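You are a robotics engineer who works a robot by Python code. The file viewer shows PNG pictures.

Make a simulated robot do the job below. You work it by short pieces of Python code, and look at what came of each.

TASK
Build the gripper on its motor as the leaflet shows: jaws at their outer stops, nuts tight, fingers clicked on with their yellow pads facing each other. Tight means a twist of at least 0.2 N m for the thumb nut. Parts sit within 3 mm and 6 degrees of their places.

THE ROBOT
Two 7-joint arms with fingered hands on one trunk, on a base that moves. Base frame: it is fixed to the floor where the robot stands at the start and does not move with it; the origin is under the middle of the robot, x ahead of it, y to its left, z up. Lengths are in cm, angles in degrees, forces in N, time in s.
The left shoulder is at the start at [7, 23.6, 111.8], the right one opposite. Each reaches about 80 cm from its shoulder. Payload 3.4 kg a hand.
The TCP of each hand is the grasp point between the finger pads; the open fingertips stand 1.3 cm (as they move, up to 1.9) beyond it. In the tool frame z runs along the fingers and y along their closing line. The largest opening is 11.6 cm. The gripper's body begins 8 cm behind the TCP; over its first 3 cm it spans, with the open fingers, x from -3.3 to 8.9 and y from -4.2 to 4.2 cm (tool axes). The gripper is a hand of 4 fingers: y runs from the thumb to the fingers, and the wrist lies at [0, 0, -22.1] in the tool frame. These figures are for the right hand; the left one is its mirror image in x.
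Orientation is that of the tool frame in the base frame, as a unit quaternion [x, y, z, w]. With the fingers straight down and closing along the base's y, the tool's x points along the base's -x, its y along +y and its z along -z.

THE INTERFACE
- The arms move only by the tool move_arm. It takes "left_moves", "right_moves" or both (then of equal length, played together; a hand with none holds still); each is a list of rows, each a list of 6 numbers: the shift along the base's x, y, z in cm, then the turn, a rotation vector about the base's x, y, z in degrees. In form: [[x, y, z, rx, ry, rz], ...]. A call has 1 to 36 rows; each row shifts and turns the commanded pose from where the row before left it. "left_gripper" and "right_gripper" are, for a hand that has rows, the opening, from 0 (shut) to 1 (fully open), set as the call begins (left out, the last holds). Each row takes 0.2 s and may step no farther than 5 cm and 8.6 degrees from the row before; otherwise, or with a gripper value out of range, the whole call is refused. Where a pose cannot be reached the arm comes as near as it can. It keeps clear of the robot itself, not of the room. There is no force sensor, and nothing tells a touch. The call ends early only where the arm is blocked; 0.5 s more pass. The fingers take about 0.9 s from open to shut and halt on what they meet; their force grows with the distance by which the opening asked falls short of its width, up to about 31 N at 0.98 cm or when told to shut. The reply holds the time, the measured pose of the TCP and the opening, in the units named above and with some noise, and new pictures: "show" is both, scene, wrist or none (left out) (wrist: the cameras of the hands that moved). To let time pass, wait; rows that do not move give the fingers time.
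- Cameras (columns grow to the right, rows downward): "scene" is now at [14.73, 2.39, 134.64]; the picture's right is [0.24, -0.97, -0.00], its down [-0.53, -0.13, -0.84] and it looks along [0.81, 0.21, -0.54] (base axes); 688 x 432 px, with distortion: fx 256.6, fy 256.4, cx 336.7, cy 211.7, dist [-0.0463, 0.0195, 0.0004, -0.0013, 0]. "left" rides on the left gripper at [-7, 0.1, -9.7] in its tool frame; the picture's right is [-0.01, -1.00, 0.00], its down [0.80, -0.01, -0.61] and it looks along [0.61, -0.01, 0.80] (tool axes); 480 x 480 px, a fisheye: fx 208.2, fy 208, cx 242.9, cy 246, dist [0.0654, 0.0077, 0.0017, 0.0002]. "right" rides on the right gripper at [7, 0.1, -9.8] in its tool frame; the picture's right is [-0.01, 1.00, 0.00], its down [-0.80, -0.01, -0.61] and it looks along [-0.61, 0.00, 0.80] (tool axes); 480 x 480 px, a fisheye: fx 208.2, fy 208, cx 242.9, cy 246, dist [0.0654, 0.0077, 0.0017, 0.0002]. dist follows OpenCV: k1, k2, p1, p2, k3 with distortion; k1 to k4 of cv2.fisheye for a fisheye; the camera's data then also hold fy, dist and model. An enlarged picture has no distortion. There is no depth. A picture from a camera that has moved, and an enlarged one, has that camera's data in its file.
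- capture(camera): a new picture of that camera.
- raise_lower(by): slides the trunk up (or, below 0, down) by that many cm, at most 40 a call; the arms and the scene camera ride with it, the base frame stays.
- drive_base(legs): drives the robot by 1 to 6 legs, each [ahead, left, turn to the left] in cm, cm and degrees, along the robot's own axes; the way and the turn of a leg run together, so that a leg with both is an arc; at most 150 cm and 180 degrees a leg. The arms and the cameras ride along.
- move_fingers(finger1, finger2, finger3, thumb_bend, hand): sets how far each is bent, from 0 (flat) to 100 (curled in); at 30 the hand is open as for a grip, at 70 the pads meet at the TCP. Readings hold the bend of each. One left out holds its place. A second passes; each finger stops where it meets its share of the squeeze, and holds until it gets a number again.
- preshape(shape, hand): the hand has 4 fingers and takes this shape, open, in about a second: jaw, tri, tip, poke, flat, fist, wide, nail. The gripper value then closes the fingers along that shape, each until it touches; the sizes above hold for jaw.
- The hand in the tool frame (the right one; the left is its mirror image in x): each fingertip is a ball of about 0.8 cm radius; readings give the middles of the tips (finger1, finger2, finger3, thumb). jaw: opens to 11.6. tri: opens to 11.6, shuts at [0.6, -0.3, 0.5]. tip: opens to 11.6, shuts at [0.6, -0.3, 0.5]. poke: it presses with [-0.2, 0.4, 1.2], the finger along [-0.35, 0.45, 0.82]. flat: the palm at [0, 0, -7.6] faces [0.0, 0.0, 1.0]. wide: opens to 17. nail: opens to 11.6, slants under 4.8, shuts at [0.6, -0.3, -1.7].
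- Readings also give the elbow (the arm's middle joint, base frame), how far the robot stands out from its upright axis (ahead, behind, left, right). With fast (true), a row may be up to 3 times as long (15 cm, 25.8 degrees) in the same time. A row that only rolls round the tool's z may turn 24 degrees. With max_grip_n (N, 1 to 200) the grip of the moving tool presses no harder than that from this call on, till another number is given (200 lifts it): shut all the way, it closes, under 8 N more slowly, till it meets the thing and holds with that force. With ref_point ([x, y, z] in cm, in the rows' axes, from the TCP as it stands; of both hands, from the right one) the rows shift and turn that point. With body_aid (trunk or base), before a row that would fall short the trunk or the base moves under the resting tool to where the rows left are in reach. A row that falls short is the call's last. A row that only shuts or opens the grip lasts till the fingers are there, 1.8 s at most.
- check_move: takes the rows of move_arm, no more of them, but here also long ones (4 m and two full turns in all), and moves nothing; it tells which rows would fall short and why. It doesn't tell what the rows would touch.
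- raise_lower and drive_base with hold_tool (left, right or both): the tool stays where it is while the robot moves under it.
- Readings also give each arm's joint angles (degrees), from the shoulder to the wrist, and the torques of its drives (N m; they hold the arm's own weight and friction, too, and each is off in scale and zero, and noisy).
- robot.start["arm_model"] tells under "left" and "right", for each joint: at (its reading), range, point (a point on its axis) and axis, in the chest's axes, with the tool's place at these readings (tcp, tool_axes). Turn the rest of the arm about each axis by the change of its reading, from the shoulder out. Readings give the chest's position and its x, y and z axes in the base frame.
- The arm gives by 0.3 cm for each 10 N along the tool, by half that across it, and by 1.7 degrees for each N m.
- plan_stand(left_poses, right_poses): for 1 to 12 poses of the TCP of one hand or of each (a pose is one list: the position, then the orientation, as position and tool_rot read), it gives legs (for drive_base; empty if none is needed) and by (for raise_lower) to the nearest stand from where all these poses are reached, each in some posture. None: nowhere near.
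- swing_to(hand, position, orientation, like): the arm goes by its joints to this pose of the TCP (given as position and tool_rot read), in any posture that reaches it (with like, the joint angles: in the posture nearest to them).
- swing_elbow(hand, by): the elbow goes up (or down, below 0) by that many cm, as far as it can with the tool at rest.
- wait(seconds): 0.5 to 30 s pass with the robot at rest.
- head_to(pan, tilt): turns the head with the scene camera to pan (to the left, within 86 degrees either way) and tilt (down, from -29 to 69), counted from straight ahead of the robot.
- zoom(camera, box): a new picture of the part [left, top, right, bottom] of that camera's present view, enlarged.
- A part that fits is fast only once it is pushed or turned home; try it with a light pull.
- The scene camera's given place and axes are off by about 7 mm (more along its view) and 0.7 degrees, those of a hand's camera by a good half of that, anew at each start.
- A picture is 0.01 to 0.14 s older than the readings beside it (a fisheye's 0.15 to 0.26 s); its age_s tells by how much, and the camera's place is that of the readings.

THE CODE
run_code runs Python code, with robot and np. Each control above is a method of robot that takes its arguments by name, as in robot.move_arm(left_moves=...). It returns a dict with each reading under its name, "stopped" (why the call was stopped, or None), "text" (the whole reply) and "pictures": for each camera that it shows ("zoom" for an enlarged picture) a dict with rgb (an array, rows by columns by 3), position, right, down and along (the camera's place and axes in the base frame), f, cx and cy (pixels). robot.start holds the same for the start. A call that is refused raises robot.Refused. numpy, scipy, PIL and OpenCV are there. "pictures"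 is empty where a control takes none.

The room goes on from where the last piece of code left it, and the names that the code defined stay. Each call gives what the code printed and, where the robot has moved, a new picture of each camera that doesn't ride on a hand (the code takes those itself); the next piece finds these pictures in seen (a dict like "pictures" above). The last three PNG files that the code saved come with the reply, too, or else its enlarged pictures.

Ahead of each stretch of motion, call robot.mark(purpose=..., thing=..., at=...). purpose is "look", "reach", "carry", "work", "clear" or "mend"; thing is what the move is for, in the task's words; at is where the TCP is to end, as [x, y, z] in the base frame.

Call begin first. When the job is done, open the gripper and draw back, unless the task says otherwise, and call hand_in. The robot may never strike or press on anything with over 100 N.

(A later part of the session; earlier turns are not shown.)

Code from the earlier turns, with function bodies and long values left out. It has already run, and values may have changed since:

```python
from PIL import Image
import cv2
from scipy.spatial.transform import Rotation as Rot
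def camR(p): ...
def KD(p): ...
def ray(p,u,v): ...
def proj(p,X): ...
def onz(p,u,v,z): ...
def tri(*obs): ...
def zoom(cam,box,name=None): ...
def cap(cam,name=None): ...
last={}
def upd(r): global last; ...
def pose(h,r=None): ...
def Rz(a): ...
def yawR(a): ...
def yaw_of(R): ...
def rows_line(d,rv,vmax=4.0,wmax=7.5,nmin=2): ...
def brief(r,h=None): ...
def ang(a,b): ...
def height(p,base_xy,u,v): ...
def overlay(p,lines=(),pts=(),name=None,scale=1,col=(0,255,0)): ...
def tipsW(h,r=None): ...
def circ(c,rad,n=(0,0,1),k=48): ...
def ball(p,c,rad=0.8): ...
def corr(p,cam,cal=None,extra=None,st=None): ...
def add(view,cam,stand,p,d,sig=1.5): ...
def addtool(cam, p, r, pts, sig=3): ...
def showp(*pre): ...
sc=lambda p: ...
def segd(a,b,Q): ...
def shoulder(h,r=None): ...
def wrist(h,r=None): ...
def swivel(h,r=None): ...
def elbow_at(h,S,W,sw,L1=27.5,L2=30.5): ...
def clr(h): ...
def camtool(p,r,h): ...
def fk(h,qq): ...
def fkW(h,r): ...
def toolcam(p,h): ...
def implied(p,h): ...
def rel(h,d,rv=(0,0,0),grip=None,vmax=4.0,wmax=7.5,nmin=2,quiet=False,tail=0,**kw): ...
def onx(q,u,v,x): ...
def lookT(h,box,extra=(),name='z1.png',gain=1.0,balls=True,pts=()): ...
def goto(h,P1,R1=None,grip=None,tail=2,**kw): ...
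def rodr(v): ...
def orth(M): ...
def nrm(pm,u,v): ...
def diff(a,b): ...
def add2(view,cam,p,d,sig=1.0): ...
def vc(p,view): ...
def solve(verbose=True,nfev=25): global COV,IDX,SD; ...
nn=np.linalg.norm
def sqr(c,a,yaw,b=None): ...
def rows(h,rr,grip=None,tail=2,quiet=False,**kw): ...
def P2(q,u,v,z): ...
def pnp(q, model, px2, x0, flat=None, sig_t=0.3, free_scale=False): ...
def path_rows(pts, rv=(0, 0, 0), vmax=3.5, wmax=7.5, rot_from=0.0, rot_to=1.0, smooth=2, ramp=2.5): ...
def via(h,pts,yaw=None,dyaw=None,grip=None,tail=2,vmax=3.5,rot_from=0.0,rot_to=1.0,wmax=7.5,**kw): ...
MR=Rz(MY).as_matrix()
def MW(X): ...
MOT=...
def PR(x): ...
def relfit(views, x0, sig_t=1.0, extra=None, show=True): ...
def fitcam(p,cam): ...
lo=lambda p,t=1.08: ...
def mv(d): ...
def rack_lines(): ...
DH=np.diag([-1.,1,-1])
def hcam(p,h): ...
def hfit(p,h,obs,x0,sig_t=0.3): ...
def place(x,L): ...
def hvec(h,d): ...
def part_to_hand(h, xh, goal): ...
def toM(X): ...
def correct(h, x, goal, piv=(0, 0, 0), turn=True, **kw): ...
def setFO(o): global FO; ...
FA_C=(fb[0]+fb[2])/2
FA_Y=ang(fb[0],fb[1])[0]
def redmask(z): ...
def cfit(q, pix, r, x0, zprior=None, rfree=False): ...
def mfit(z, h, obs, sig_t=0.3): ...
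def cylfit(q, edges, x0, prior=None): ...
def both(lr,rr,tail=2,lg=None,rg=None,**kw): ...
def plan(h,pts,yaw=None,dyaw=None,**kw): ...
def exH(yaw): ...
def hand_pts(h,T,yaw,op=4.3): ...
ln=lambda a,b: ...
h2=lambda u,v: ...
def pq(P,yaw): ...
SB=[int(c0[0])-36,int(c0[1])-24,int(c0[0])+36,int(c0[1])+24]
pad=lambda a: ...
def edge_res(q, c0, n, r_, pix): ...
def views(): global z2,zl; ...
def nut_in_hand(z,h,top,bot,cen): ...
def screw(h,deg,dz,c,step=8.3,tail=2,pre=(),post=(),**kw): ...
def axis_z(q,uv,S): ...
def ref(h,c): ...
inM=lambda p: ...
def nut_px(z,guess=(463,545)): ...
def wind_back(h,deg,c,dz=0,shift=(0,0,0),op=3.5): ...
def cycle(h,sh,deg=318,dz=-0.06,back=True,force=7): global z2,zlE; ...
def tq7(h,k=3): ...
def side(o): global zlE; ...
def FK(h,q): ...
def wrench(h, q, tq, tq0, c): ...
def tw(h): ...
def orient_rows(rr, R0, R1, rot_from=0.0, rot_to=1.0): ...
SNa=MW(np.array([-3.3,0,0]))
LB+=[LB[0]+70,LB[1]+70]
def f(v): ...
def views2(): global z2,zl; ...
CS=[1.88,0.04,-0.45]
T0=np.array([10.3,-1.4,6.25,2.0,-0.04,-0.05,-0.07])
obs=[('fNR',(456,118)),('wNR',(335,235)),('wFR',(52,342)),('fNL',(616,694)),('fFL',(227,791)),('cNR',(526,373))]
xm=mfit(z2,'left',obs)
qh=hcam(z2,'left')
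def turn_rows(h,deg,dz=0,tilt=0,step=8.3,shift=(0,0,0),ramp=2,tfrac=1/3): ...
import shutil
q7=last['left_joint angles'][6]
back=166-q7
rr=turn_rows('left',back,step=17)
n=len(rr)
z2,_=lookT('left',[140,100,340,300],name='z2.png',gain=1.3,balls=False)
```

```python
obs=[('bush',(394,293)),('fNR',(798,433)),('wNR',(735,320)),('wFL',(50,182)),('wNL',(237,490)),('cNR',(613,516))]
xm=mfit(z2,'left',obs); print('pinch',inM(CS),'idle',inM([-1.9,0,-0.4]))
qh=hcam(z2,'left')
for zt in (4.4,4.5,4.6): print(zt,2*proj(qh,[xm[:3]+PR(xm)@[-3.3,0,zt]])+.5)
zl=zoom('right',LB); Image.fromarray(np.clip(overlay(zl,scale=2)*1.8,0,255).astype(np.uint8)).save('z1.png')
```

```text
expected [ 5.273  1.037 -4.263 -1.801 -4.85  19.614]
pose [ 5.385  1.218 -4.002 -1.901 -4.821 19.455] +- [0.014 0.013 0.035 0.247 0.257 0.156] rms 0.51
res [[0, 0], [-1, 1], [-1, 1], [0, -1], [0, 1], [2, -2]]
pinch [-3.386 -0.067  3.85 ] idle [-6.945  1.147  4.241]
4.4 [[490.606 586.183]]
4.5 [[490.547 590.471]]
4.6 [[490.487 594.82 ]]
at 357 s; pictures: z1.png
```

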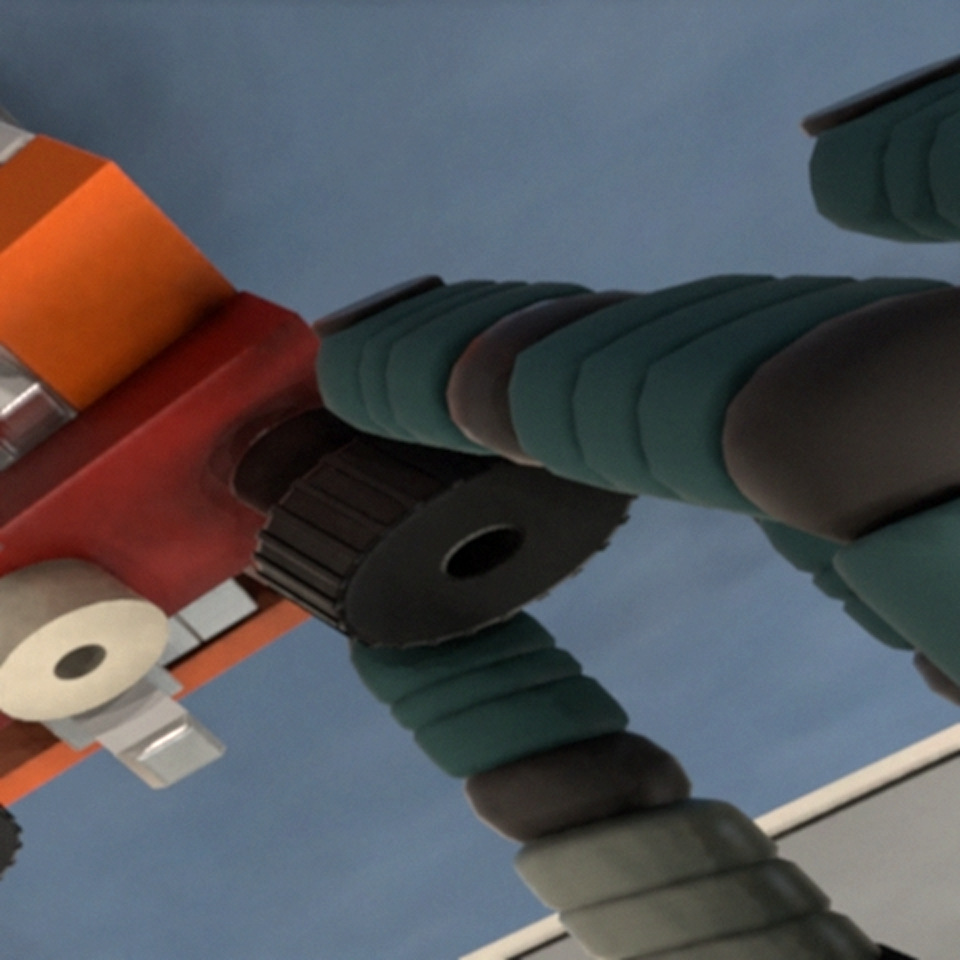

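```python
CS=[1.87,0.0,-0.45]
def bush_px(z):
    im=cv2.resize(z['rgb'],None,fx=2,fy=2,interpolation=cv2.INTER_CUBIC).astype(float); im=cv2.GaussianBlur(im,(0,0),1.5)
    ref_=np.median(im[330:350,370:420].reshape(-1,3),axis=0)
    m=(nn(im-ref_,axis=2)<0.2*nn(ref_)).astype(np.uint8); m=cv2.morphologyEx(m,cv2.MORPH_OPEN,np.ones((7,7),np.uint8))
    n,lab=cv2.connectedComponents(m); mm=(lab==lab[340,395]).astype(np.uint8)
    cs,_=cv2.findContours(mm,cv2.RETR_EXTERNAL,cv2.CHAIN_APPROX_NONE); e=cv2.fitEllipse(max(cs,key=len)); return np.array(e[0]),e[1]
def pinch_est(z,h,zc):
    (u,v),ax=bush_px(z); P,R=pose(h); q=toolcam(z,h); o,d=ray(q,*h2(u,v)); o=R.apply(o-DH@np.array(CS)); d=R.apply(d)
    X=o+d*((2.9-zc)-o[2])/d[2]; return np.array([0.02,0.07,0])-MR.T@X*[1,1,0],(round(u),round(v),np.round(ax))
p0,info=pinch_est(z2,'left',3.85); print(p0,info)
OFFB=np.array([-3.40,-0.105,0])-p0
def cycle2(zc,dz):
    global z2,zl
    p,info=pinch_est(z2,'left',zc); sh=np.clip((np.array([-3.3,0.0,0])-(p+OFFB))*0.7,-0.15,0.15); print('pinch',p+OFFB,info,'shift',sh)
    r=rows('left',[list(mv(sh)),[0,0,0],[0,0,0]],grip=0,tail=1,max_grip_n=7,quiet=True)
    r=rows('left',turn_rows('left',-330,dz=dz,step=10.5),tail=1,ref_point=ref('left',CS),fast=True,quiet=True); print(r['stopped'],last['left_joint angles'][6],tw('left'),last['left_fingertips'][0],last['left_fingertips'][3])
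    r=rows('left',[[0,0,0]],grip=3.4/11.6,tail=0,quiet=True)
    r=rows('left',turn_rows('left',330,step=17),tail=3,ref_point=ref('left',CS),fast=True,quiet=True); print(r['stopped'],last['left_joint angles'][6],pose('left')[0])
    z2,_=lookT('left',[140,100,340,300],name='z2.png',gain=1.3,balls=False)
    zl=zoom('right',LB); Image.fromarray(np.clip(overlay(zl,scale=2)*1.8,0,255).astype(np.uint8)).save('z1.png')
cycle2(3.85,-0.03)
cycle2(3.82,-0.03)
```

```text
[-3.485 -0.067  0.   ] (393, 286, array([170., 193.]))
pinch [-3.4   -0.105  0.   ] (393, 286, array([170., 193.])) shift [0.07  0.073 0.   ]
None -164.4 [-3.167 -0.18   0.263  0.077] [-1.88, 1.82, 0.42] [-1.9, -1.8, 0.43]
None 162.9 [55.04 16.9  90.79]
pinch [-3.464  0.048  0.   ] (402, 276, array([173., 196.])) shift [ 0.115 -0.034  0.   ]
None -164.5 [-2.839  1.216  0.364 -0.004] [-1.93, 1.78, 0.48] [-1.89, -1.73, 0.42]
None 163.3 [55.04 16.57 90.91]
at 386 s; pictures: scene, z2.png, z1.png
```

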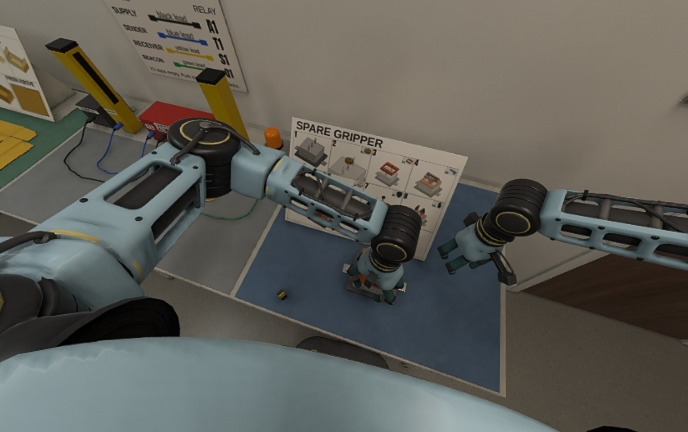

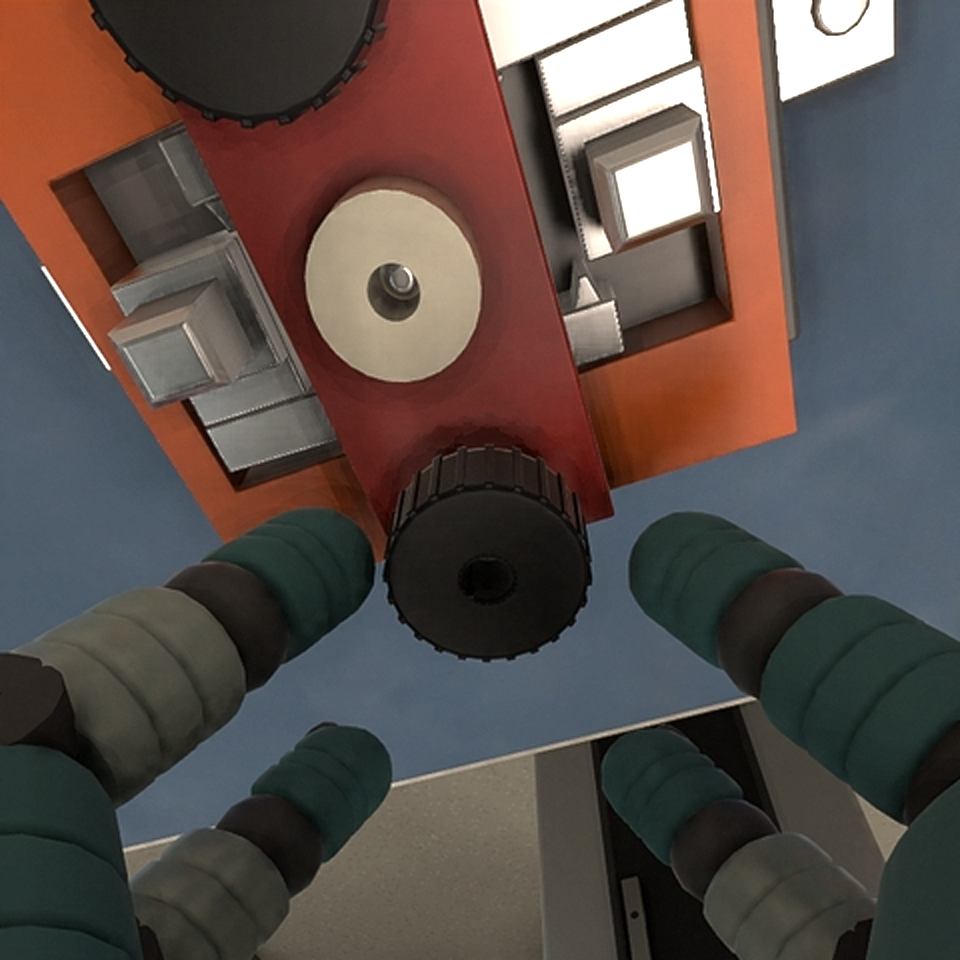

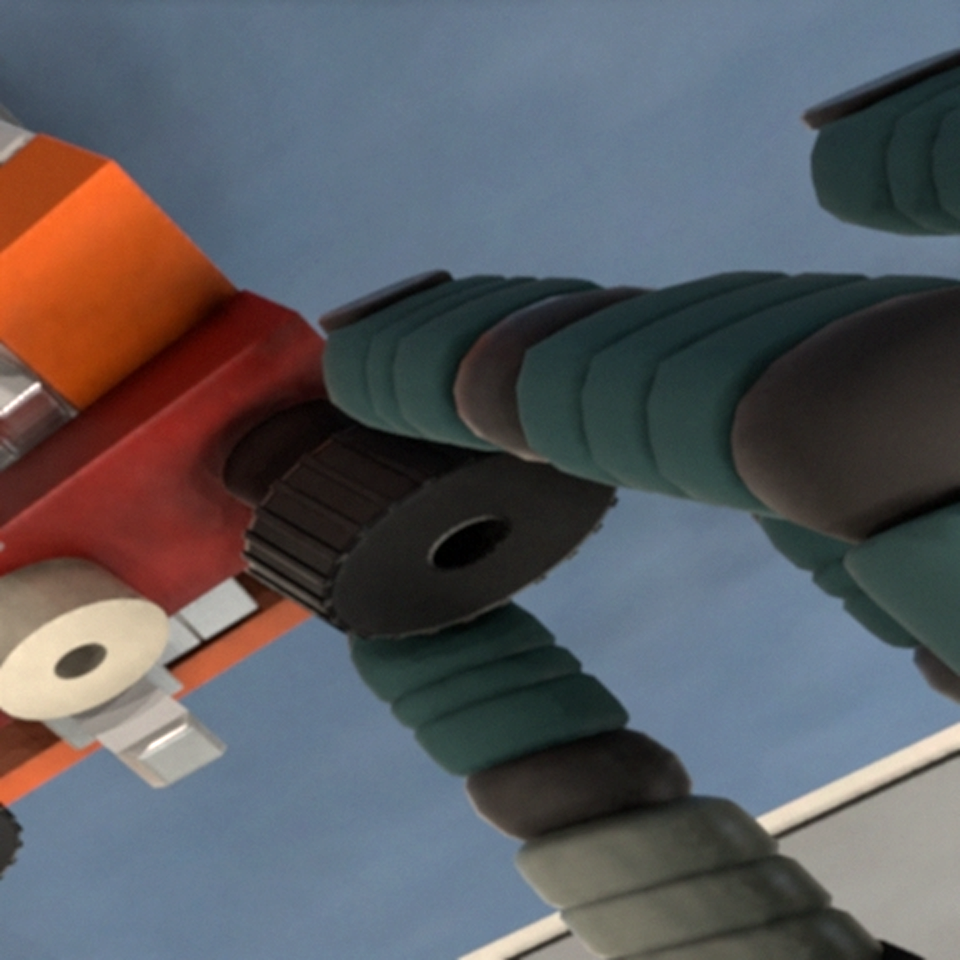

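```python
def cycle2(zc,dz,z0=0,back=330):
    global z2,zl
    p,info=pinch_est(z2,'left',zc); sh=np.clip((np.array([-3.3,0.0,0])-(p+OFFB))*0.7,-0.15,0.15); sh[2]=z0; print('pinch',p+OFFB,info,'shift',sh)
    r=rows('left',[list(mv(sh)),[0,0,0],[0,0,0]],grip=0,tail=1,max_grip_n=7,quiet=True)
    r=rows('left',turn_rows('left',-330,dz=dz,step=10.5),tail=1,ref_point=ref('left',CS),fast=True,quiet=True); print(r['stopped'],last['left_joint angles'][6],tw('left'),last['left_fingertips'][0],last['left_fingertips'][3])
    r=rows('left',[[0,0,0]],grip=3.4/11.6,tail=0,quiet=True)
    r=rows('left',turn_rows('left',back,step=17),tail=3,ref_point=ref('left',CS),fast=True,quiet=True); print(r['stopped'],last['left_joint angles'][6],pose('left')[0])
    z2,_=lookT('left',[140,100,340,300],name='z2.png',gain=1.3,balls=False)
    zl=zoom('right',LB); Image.fromarray(np.clip(overlay(zl,scale=2)*1.8,0,255).astype(np.uint8)).save('z1.png')
cycle2(3.85,-0.03,z0=-0.05)
```

```text
pinch [-3.41  -0.088  0.   ] (393, 285, array([170., 193.])) shift [ 0.077  0.062 -0.05 ]
None -164.1 [ 3.798  0.266  1.453 -0.02 ] [-1.9, 1.83, 0.4] [-1.76, -1.93, 0.39]
None 162.6 [55.38 16.75 90.46]
at 401 s; pictures: scene, z2.png, z1.png
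```

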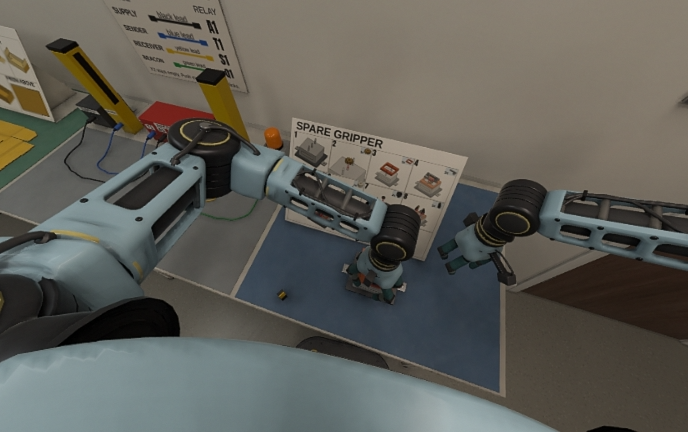

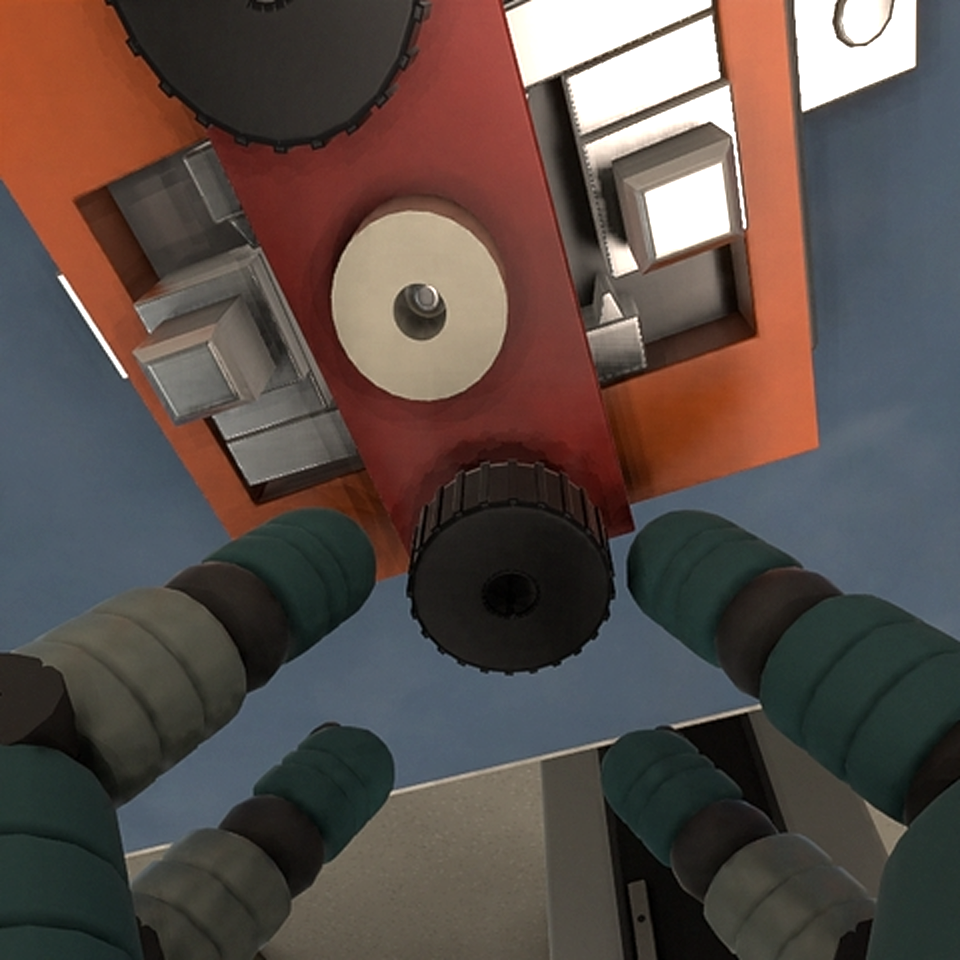

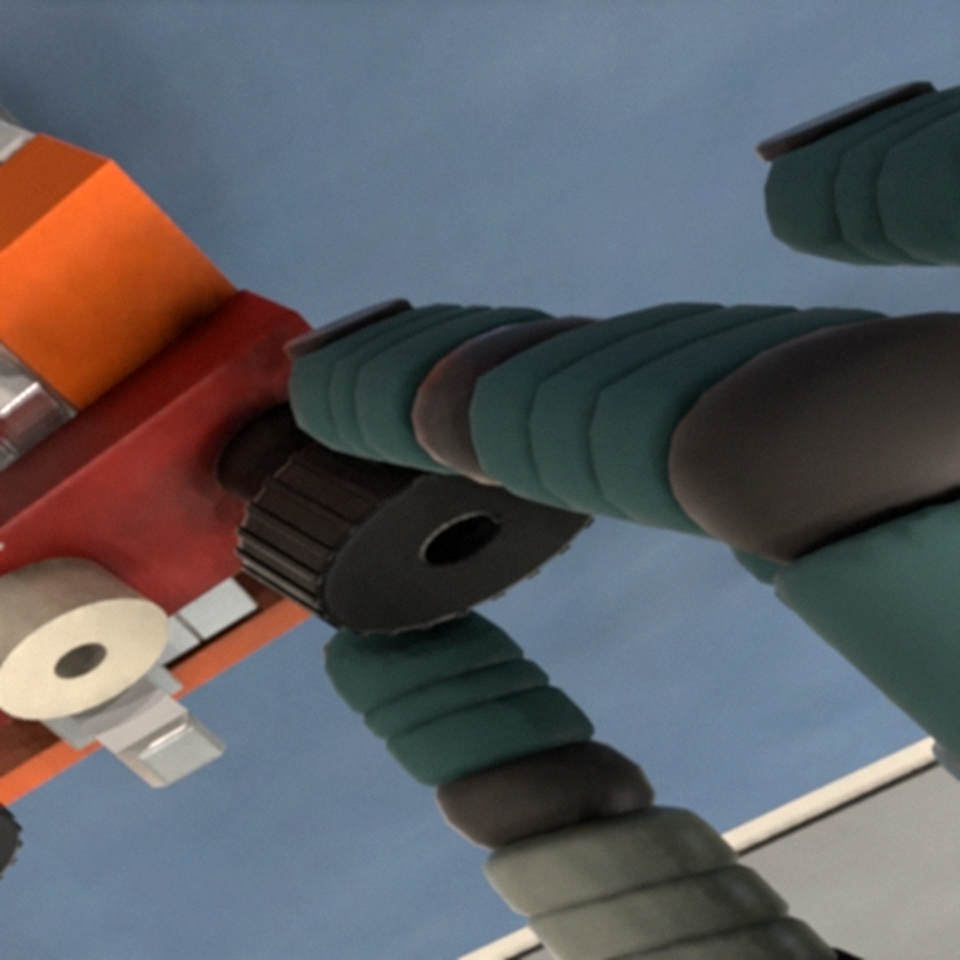

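```python
obs=[('bush',(420,311)),('fNR',(820,448)),('wNR',(757,335)),('wFL',(74,201)),('wNL',(256,504)),('cNR',(635,531))]
xm=mfit(z2,'left',obs); print('pinch',inM(CS),'idle',inM([-1.9,0,-0.4]))
print(last['left_joint torques'],T0)
```

```text
expected [ 5.05   0.844 -3.981 -1.904 -4.719 19.728]
pose [ 5.21   0.902 -3.84  -1.99  -4.633 19.615] +- [0.014 0.013 0.035 0.246 0.257 0.158] rms 0.55
res [[0, 1], [-1, 0], [0, 1], [0, -1], [1, 2], [1, -2]]
pinch [-3.164  0.15   3.665] idle [-6.697  1.408  4.045]
[10.96, -1.32, 5.98, 1.79, 0.09, -0.08, -0.09] [10.3  -1.4   6.25  2.   -0.04 -0.05 -0.07]
at 401 s; pictures: none, as the robot has not moved
```

```python
SIG=np.array([1.0,1.0,.7,.7,.07,.07,.03]); T0=np.array([10.7,-0.8,6.15,1.7,0.03,-0.05,-0.09])
r=rows('left',[list(mv(np.array([-0.11,-0.12,0.08]))),[0,0,0],[0,0,0]],grip=0,tail=1,max_grip_n=7,quiet=True); print('closed',tw('left'))
r=rows('left',turn_rows('left',-130,step=8.3),tail=0,ref_point=ref('left',CS),quiet=True); w=tw('left'); print(round(yaw_of(pose('left')[1]),1),w)
for k in range(6):
    sh=np.clip(-np.r_[w[:2],0]/70,-0.08,0.08)
    r=rows('left',turn_rows('left',-24,step=8.3,ramp=1,shift=sh),tail=0,ref_point=ref('left',CS),max_grip_n=20 if w[3]>-0.08 else 200,quiet=True)
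    w=tw('left'); print(k,round(yaw_of(pose('left')[1]),1),w,last['left_joint torques'][6],last['left_joint angles'][6],last['left_fingertips'][0],last['left_fingertips'][3])
    if w[3]<-0.2 or nn(w[:2])>10: break
z2,_=lookT('left',[170,140,310,280],name='z2.png',gain=1.8,balls=False)
zl=zoom('right',LB); Image.fromarray(np.clip(overlay(zl,scale=2)*1.8,0,255).astype(np.uint8)).save('z1.png')
```

```text
closed [-0.705 -0.312  0.757  0.021]
-154.1 [1.677 0.193 1.133 0.052]
0 -178.1 [-0.458 -0.349  0.     0.028] -0.06 16.4 [-1.89, 1.79, 0.39] [-1.92, -1.88, 0.36]
1 157.6 [ 1.512 -2.997  0.703 -0.018] -0.07 -7.5 [-1.89, 1.79, 0.39] [-1.92, -1.88, 0.36]
2 133.8 [ 0.466 -2.415  1.504  0.012] -0.06 -31.0 [-1.89, 1.79, 0.39] [-1.92, -1.88, 0.36]
3 109.7 [-0.095 -1.88   1.437  0.061] -0.02 -55.9 [-1.89, 1.79, 0.39] [-1.92, -1.88, 0.36]
4 85.8 [ 0.414 -2.129  0.424 -0.003] -0.11 -81.0 [-1.89, 1.79, 0.39] [-1.92, -1.88, 0.36]
5 61.8 [-0.525  0.092  1.206  0.047] -0.04 -106.0 [-1.89, 1.79, 0.39] [-1.92, -1.88, 0.36]
at 414 s; pictures: scene, z2.png, z1.png
```

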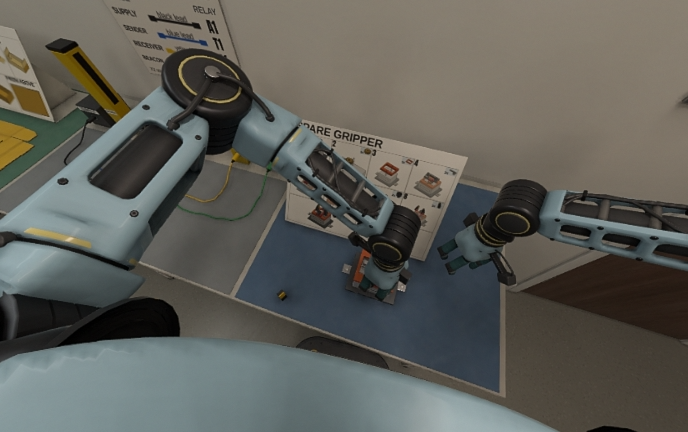

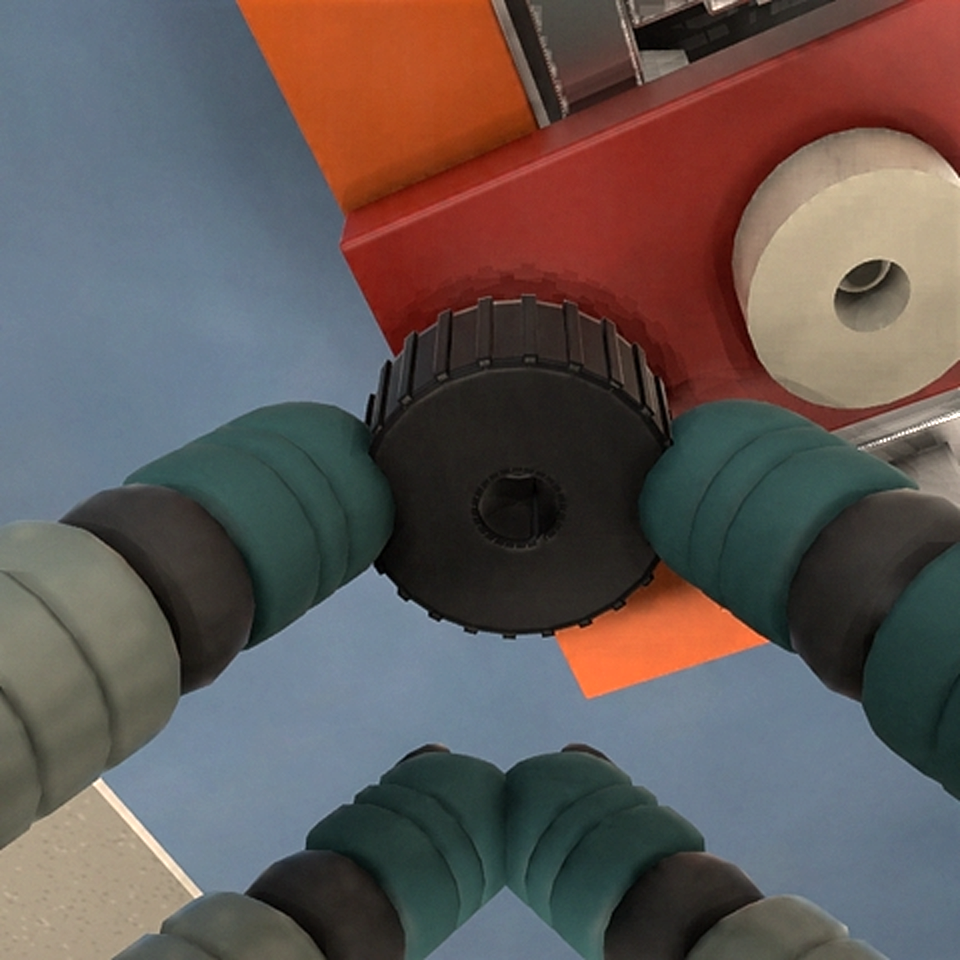

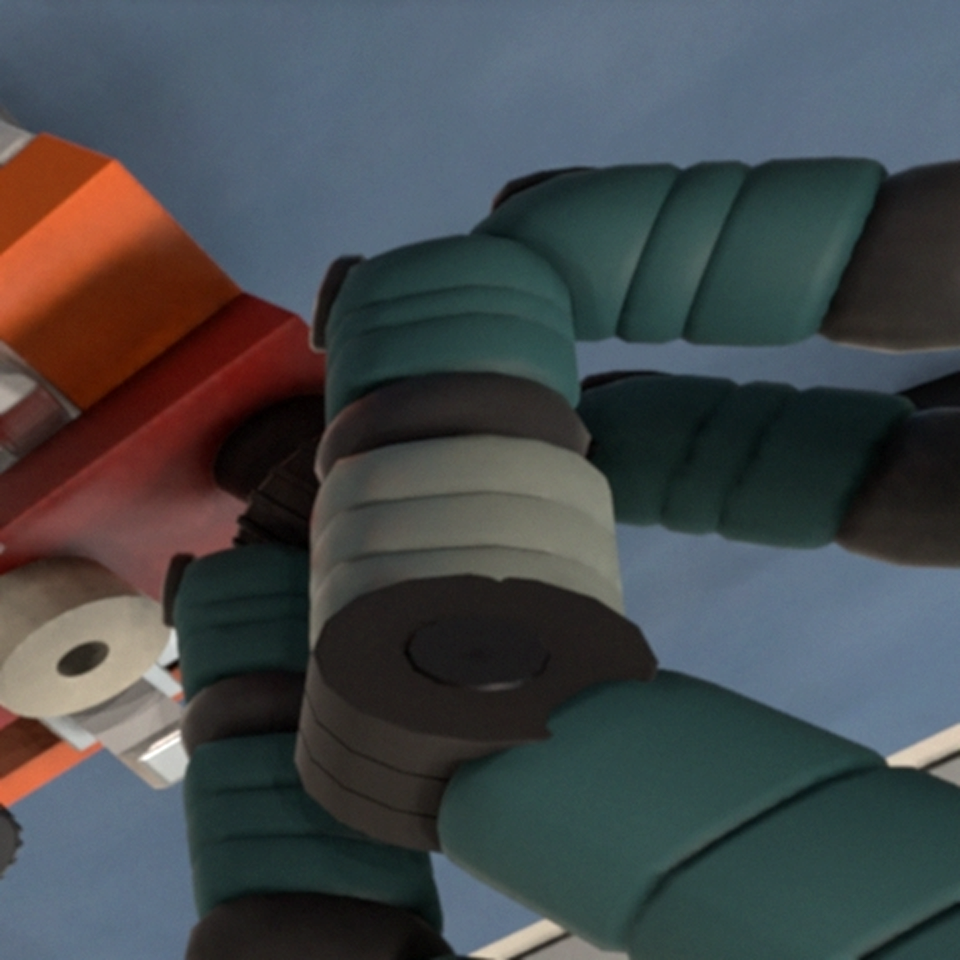

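```python
for k in range(2):
    sh=np.clip(-np.r_[w[:2],0]/70,-0.08,0.08)
    r=rows('left',turn_rows('left',-29,step=8.3,ramp=1,shift=sh),tail=0,ref_point=ref('left',CS),quiet=True)
    w=tw('left'); print(k,round(yaw_of(pose('left')[1]),1),w,last['left_joint torques'][6],last['left_joint angles'][6],last['left_fingertips'][0],last['left_fingertips'][3])
z2,_=lookT('left',[170,140,310,280],name='z2.png',gain=1.8,balls=False)
```

```text
0 33.3 [-1.052 -0.581  1.317  0.015] -0.08 -136.1 [-1.89, 1.79, 0.39] [-1.92, -1.88, 0.36]
1 4.0 [-1.469  0.432  1.489 -0.155] -0.24 -165.8 [-1.89, 1.79, 0.39] [-1.99, -1.86, 0.43]
at 417 s; pictures: scene, z2.png
```

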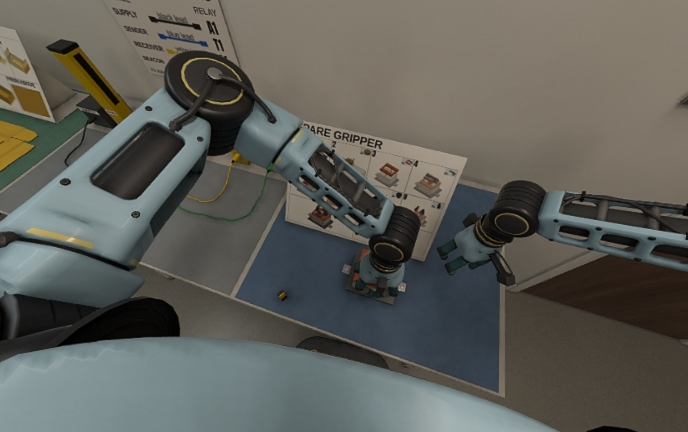

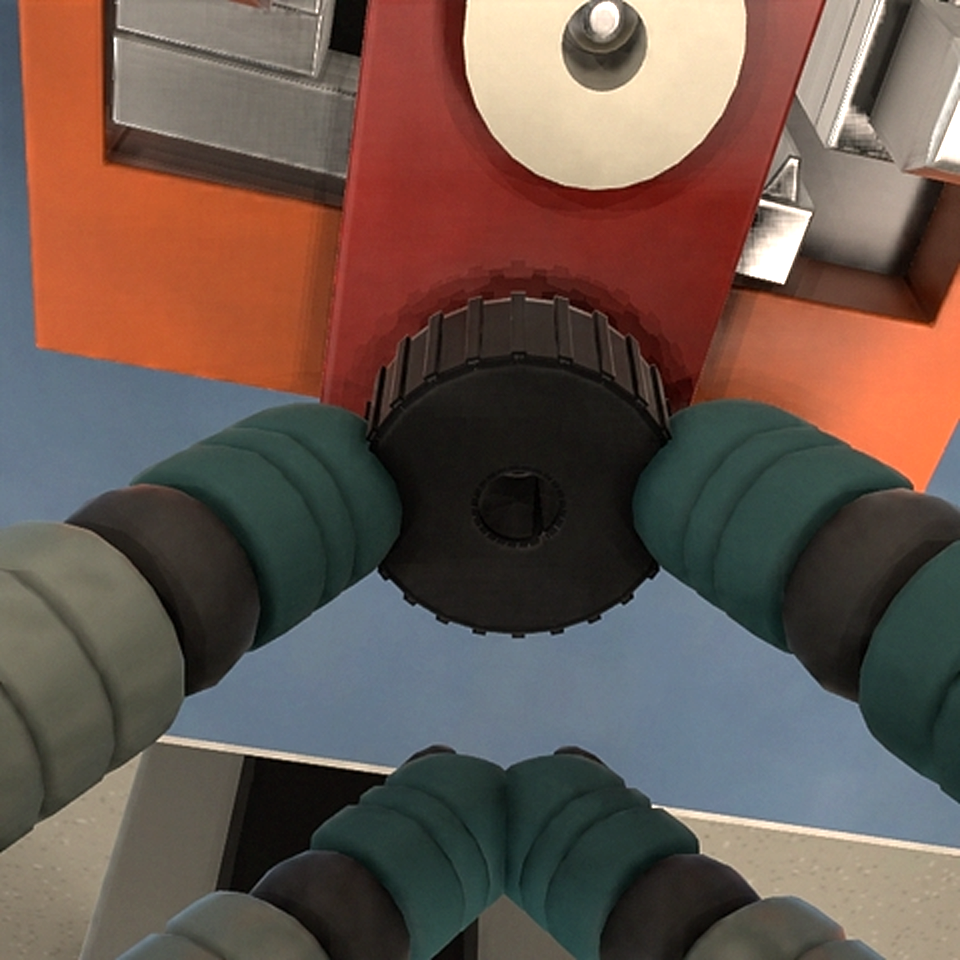

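```python
r=rows('left',[[0,0,0],[0,0,0]],grip=3.4/11.6,tail=0,quiet=True,max_grip_n=7)
r=rows('left',turn_rows('left',68,step=14),tail=0,ref_point=ref('left',CS),fast=True,quiet=True); print('open',tw('left'),last['left_joint angles'][6])
r=rows('left',[[0,0,-0.04],[0,0,0],[0,0,0]],grip=0,tail=1,max_grip_n=7,quiet=True); w=tw('left'); print('closed',w)
r=rows('left',[[0,0,0]],tail=0,max_grip_n=200,quiet=True); w=tw('left'); print('firm',w)
zz=zoom('left',[170,140,310,280]); strips=[zz['rgb'][135:215,160:350]]
for k in range(7):
    sh=np.clip(-np.r_[w[:2],0]/90,-0.06,0.06)
    r=rows('left',turn_rows('left',-8 if k else -14,step=8.3,ramp=1,shift=sh),tail=1,ref_point=ref('left',CS),quiet=True)
    w=tw('left'); print(k,round(yaw_of(pose('left')[1]),1),w,last['left_joint torques'][6],last['left_joint angles'][6],last['left_fingertips'][0],last['left_fingertips'][3])
    zz=zoom('left',[170,140,310,280]); strips.append(zz['rgb'][135:215,160:350])
    if w[3]<-0.37 or nn(w[:2])>11: break
im=np.vstack(strips); im=cv2.resize(im,None,fx=2.5,fy=2.5,interpolation=cv2.INTER_CUBIC); Image.fromarray(np.clip(im*2.5,0,255).astype(np.uint8)).save('z1.png')
z2,_=lookT('left',[170,140,310,280],name='z2.png',gain=1.8,balls=False)
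```

```text
open [-0.104  0.291  1.782  0.072] -95.2
closed [ 0.488 -0.145  0.728  0.046]
firm [-0.48  -0.574  4.49   0.172]
0 58.1 [-0.465  0.292  5.226 -0.144] -0.23 -110.1 [-1.94, 1.64, 0.34] [-1.99, -1.72, 0.26]
1 50.5 [-0.156 -0.298  4.852 -0.225] -0.32 -118.0 [-1.94, 1.64, 0.34] [-1.99, -1.72, 0.26]
2 42.3 [ 2.343 -0.749  4.528 -0.195] -0.33 -126.8 [-1.94, 1.64, 0.34] [-1.99, -1.72, 0.26]
3 34.3 [ 0.749 -1.408  4.35  -0.205] -0.33 -134.4 [-1.94, 1.64, 0.34] [-1.91, -1.83, 0.34]
4 26.4 [ 2.17  -1.431  5.713 -0.351] -0.49 -143.5 [-1.94, 1.64, 0.34] [-1.91, -1.83, 0.34]
5 18.5 [-0.098 -0.52   4.705 -0.315] -0.42 -151.1 [-1.94, 1.64, 0.34] [-1.91, -1.83, 0.34]
6 10.4 [-0.221 -0.389  3.935 -0.368] -0.47 -159.1 [-1.94, 1.64, 0.34] [-1.91, -1.83, 0.34]
at 430 s; pictures: scene, z1.png, z2.png
```

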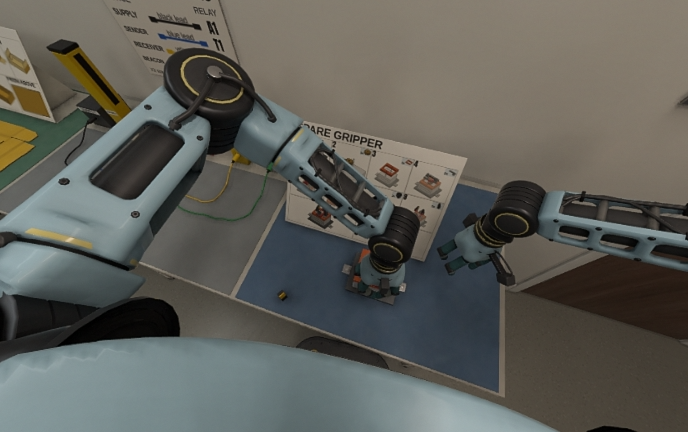

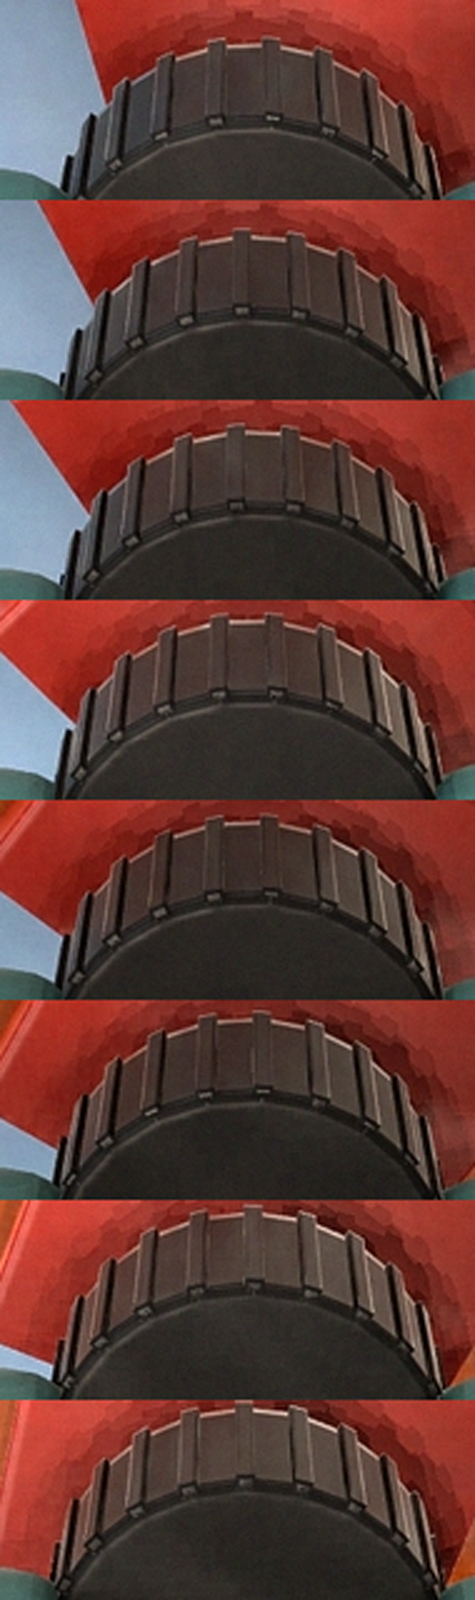

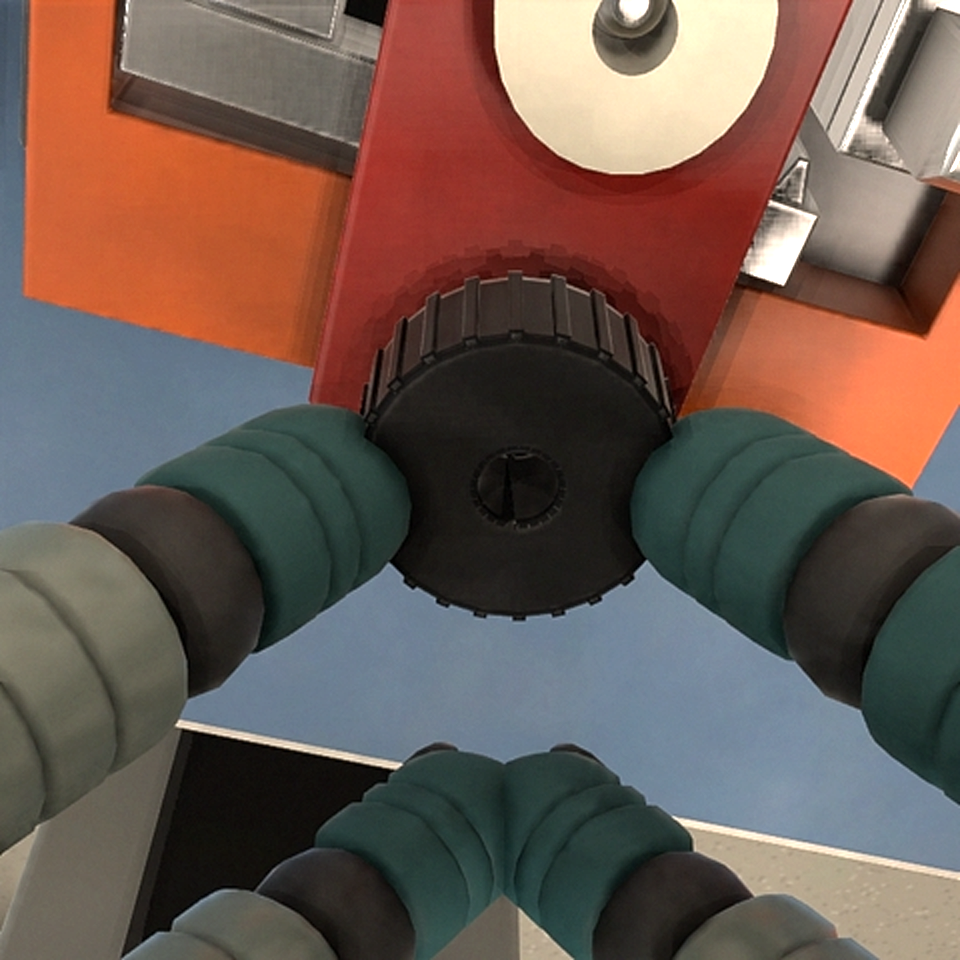

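```python
s=cap('scene'); qs=corr(s,'scene'); print(FA_C,FA_Y)
def fing_lines(c,yaw):
    ex,ey=exH(yaw),exH(yaw+90); c=np.array([c[0],c[1],c[2] if len(c)>2 else 80.0]); ez=np.array([0,0,1.])
    L=[[c+a*.9*ex+b*.81*ey+zz_*ez for a,b in ((1,1),(1,-1),(-1,-1),(-1,1),(1,1))] for zz_ in (0,2.2)]
    L+=[[c+.9*ex+b*.81*ey+zz_*ez for b,zz_ in ((1,0),(1,5.5),(-1,5.5),(-1,0))]]
    return [np.array(a) for a in L]
for nm,c,yw in (('z1.png',(49.6,38),-123),('z2.png',(83.16,-10.54),-152.8)):
    c0=proj(qs,[np.r_[c,82.5]])[0]; zb=zoom('scene',[c0[0]-20,c0[1]-14,c0[0]+20,c0[1]+14])
    im=overlay(corr(zb,'scene'),fing_lines(c,yw),scale=2); Image.fromarray(np.clip(im*1.8,0,255).astype(np.uint8)).save(nm)
```

```text
[ 83.158 -10.541  80.   ] -152.8
at 430 s; pictures: z1.png, z2.png
```

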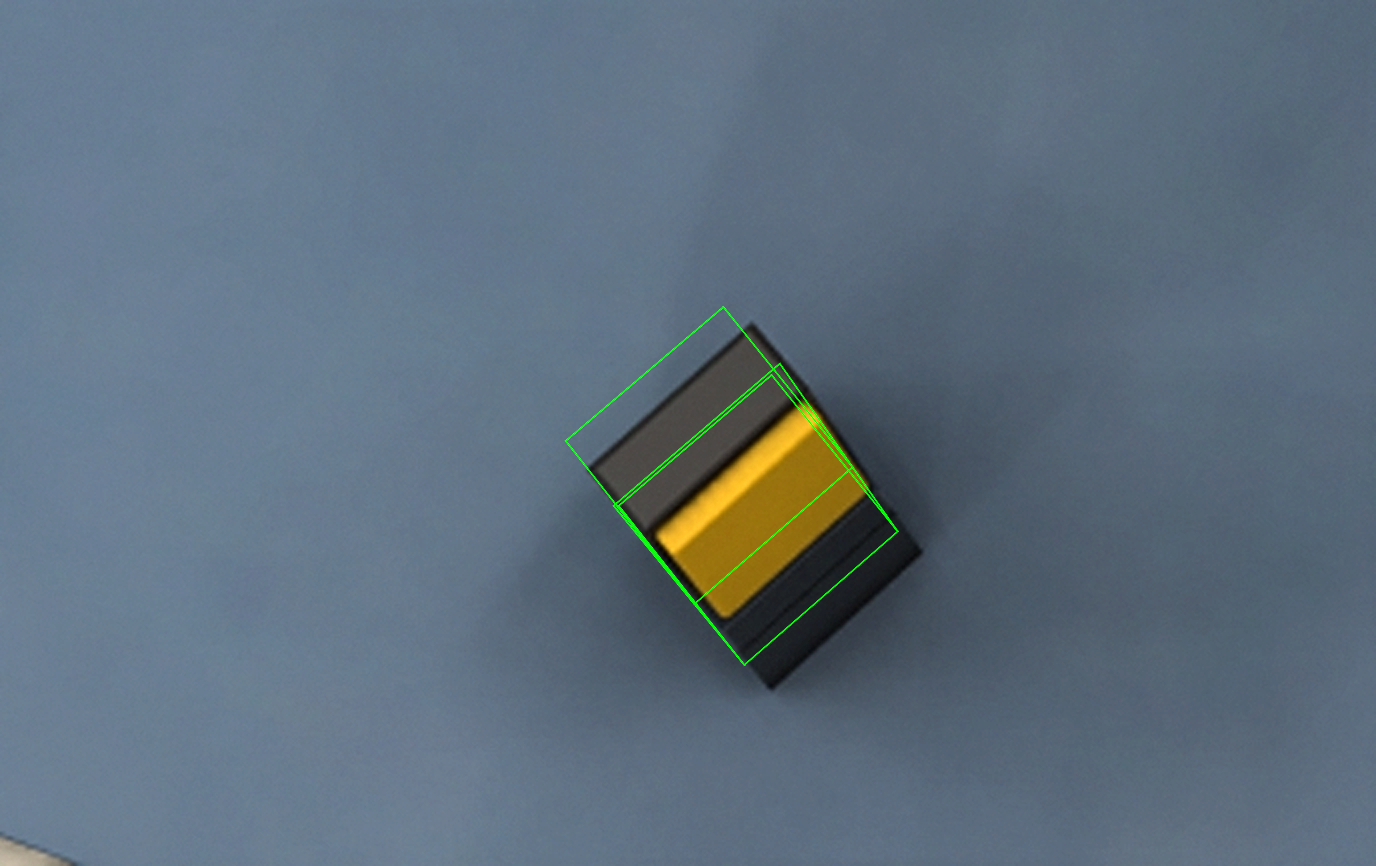

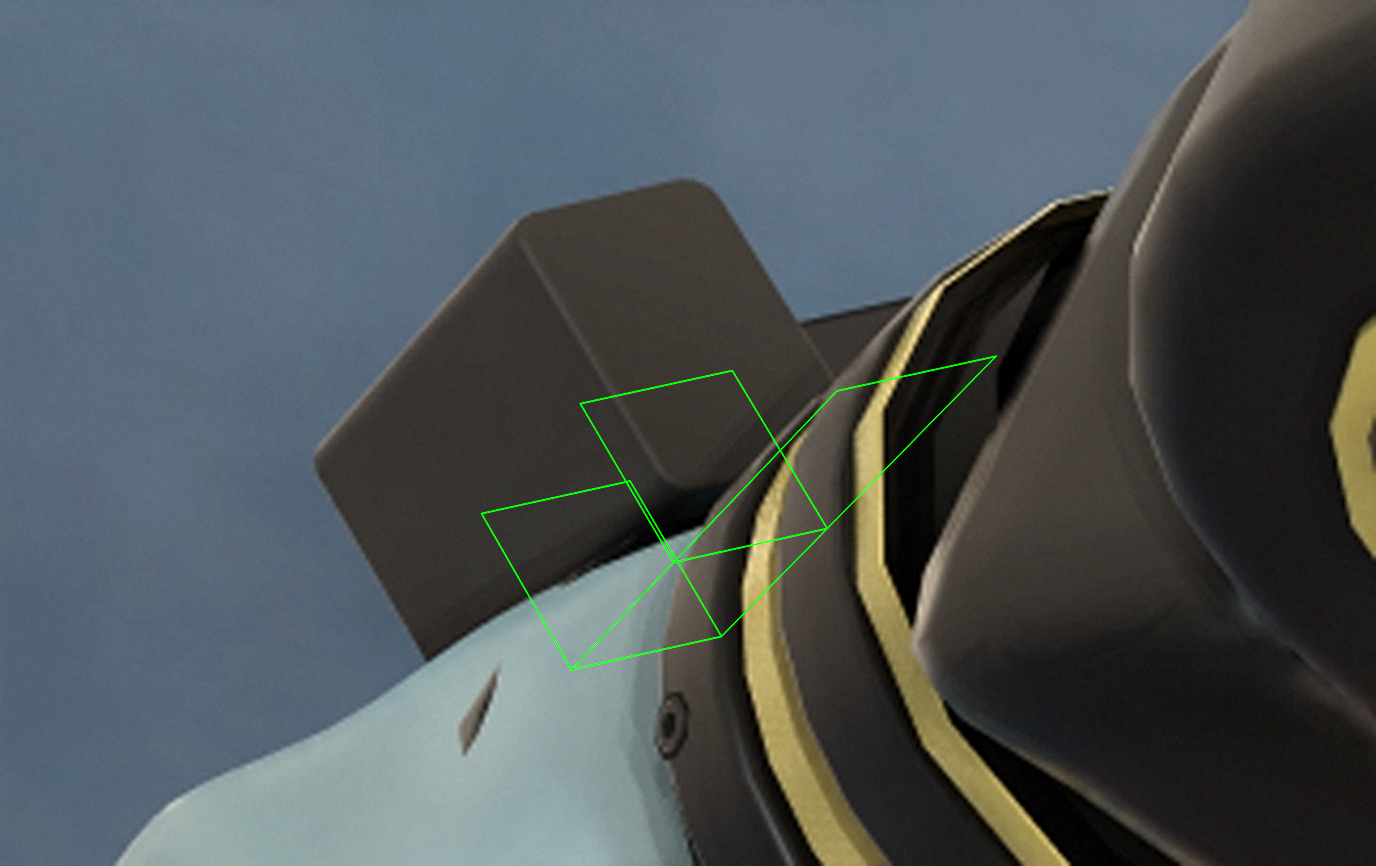

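```python
c0=proj(qs,[np.r_[49.6,38,82.5]])[0]; zb=zoom('scene',[c0[0]-20,c0[1]-14,c0[0]+20,c0[1]+14]); qb_=corr(zb,'scene')
a,b=P2(qb_,771,690,80),P2(qb_,922,551,80); e=(b-a)/nn(b-a); YB=np.degrees(np.arctan2(e[1],e[0]))-90; FBc=(a+b)/2-0.9*exH(YB); print(a,b,nn(b-a),YB,FBc)
robot.mark(purpose='clear',thing='second thumb nut',at=[55.0,16.0,93.5])
r=rows('left',[[0,0,0],[0,0,0]],grip=3.4/11.6,tail=0,quiet=True,max_grip_n=20)
T=FBc-1.87*exH(YB); T[2]=87.0
robot.mark(purpose='reach',thing='left gripper finger',at=[float(T[0]),float(T[1]),82.5])
P,R=pose('left'); y0=yaw_of(R); dy=(YB-y0)%360; print(y0,dy)
rr=path_rows(np.array([[P[0],P[1],94.0],[53,27,94.0],[T[0],T[1],92],T])-P,[0,0,dy],vmax=3.0,wmax=14,rot_from=0.08,rot_to=0.9)
u=np.r_[0,np.cumsum([a[5] for a in rr])]/dy; lean=((Rot.from_euler('z',-dy,degrees=True)*yawR(YB))*R.inv()).as_rotvec(degrees=True); print(lean,len(rr))
Rs=[Rot.from_euler('z',dy*t,degrees=True)*Rot.from_rotvec(lean*t,degrees=True) for t in u]
rr=[list(a[:3])+list((Rs[i+1]*Rs[i].inv()).as_rotvec(degrees=True)) for i,a in enumerate(rr)]
print(robot.check_move(left_moves=rr)['text'][:200])
r=rows('left',rr,tail=3,fast=True)
z,q=lookT('left',[170,130,310,270],name='z1.png',gain=1.6)
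zs=zoom('scene',SB); im=overlay(corr(zs,'scene'),[[MW(np.array(MOT[k])) for k in ('fNL','fFL','fFR','fNR','fNL')],circ(MW(np.array([3.3,0,4.17])),1.33),circ(MW(np.array([-3.3,0,4.17])),1.33)],scale=2); Image.fromarray(np.clip(im*1.4,0,255).astype(np.uint8)).save('z2.png')
```

```text
[48.29  37.389 80.   ] [49.683 36.541 80.   ] 1.631433561785131 -121.32681059736876 [49.454 37.734 80.   ]
9.75394867736017 228.91924072527107
[ 1.105 -4.855 -0.012] 22
every row is in reach
left fingertips at the last pose, as now bent (base frame): [[51.5, 36.4, 86.4], [53.5, 39.7, 86.4], [49.2, 42.3, 86.4], [47.3, 39.0, 86.4]]
t=437.3 stopped=None
left: P=[50.36 39.25 86.68] yaw=-121.2 zaxis=[ 0.001 -0.002 -1.   ] w=3.43 q=[75.7, 64.0, -123.8, 137.1, 48.5, -65.3, 52.8] elbow=[45.41, 65.77, 123.15]
   tips=[[-1.89, 2.48, 0.5], [1.87, 2.47, 0.55], [1.91, -2.49, 0.51], [-1.91, -2.57, 0.5]] bend=[58.0, 59.0, 58.0, 58.0] tq=[6.2, 0.55, 4.1, 2.64, 0.05, -0.07, -0.02]
base=[24.93, 18.36, 0.5] chest=[25.41, 18.41, 128.23]
at 437 s; pictures: scene, z1.png, z2.png
```

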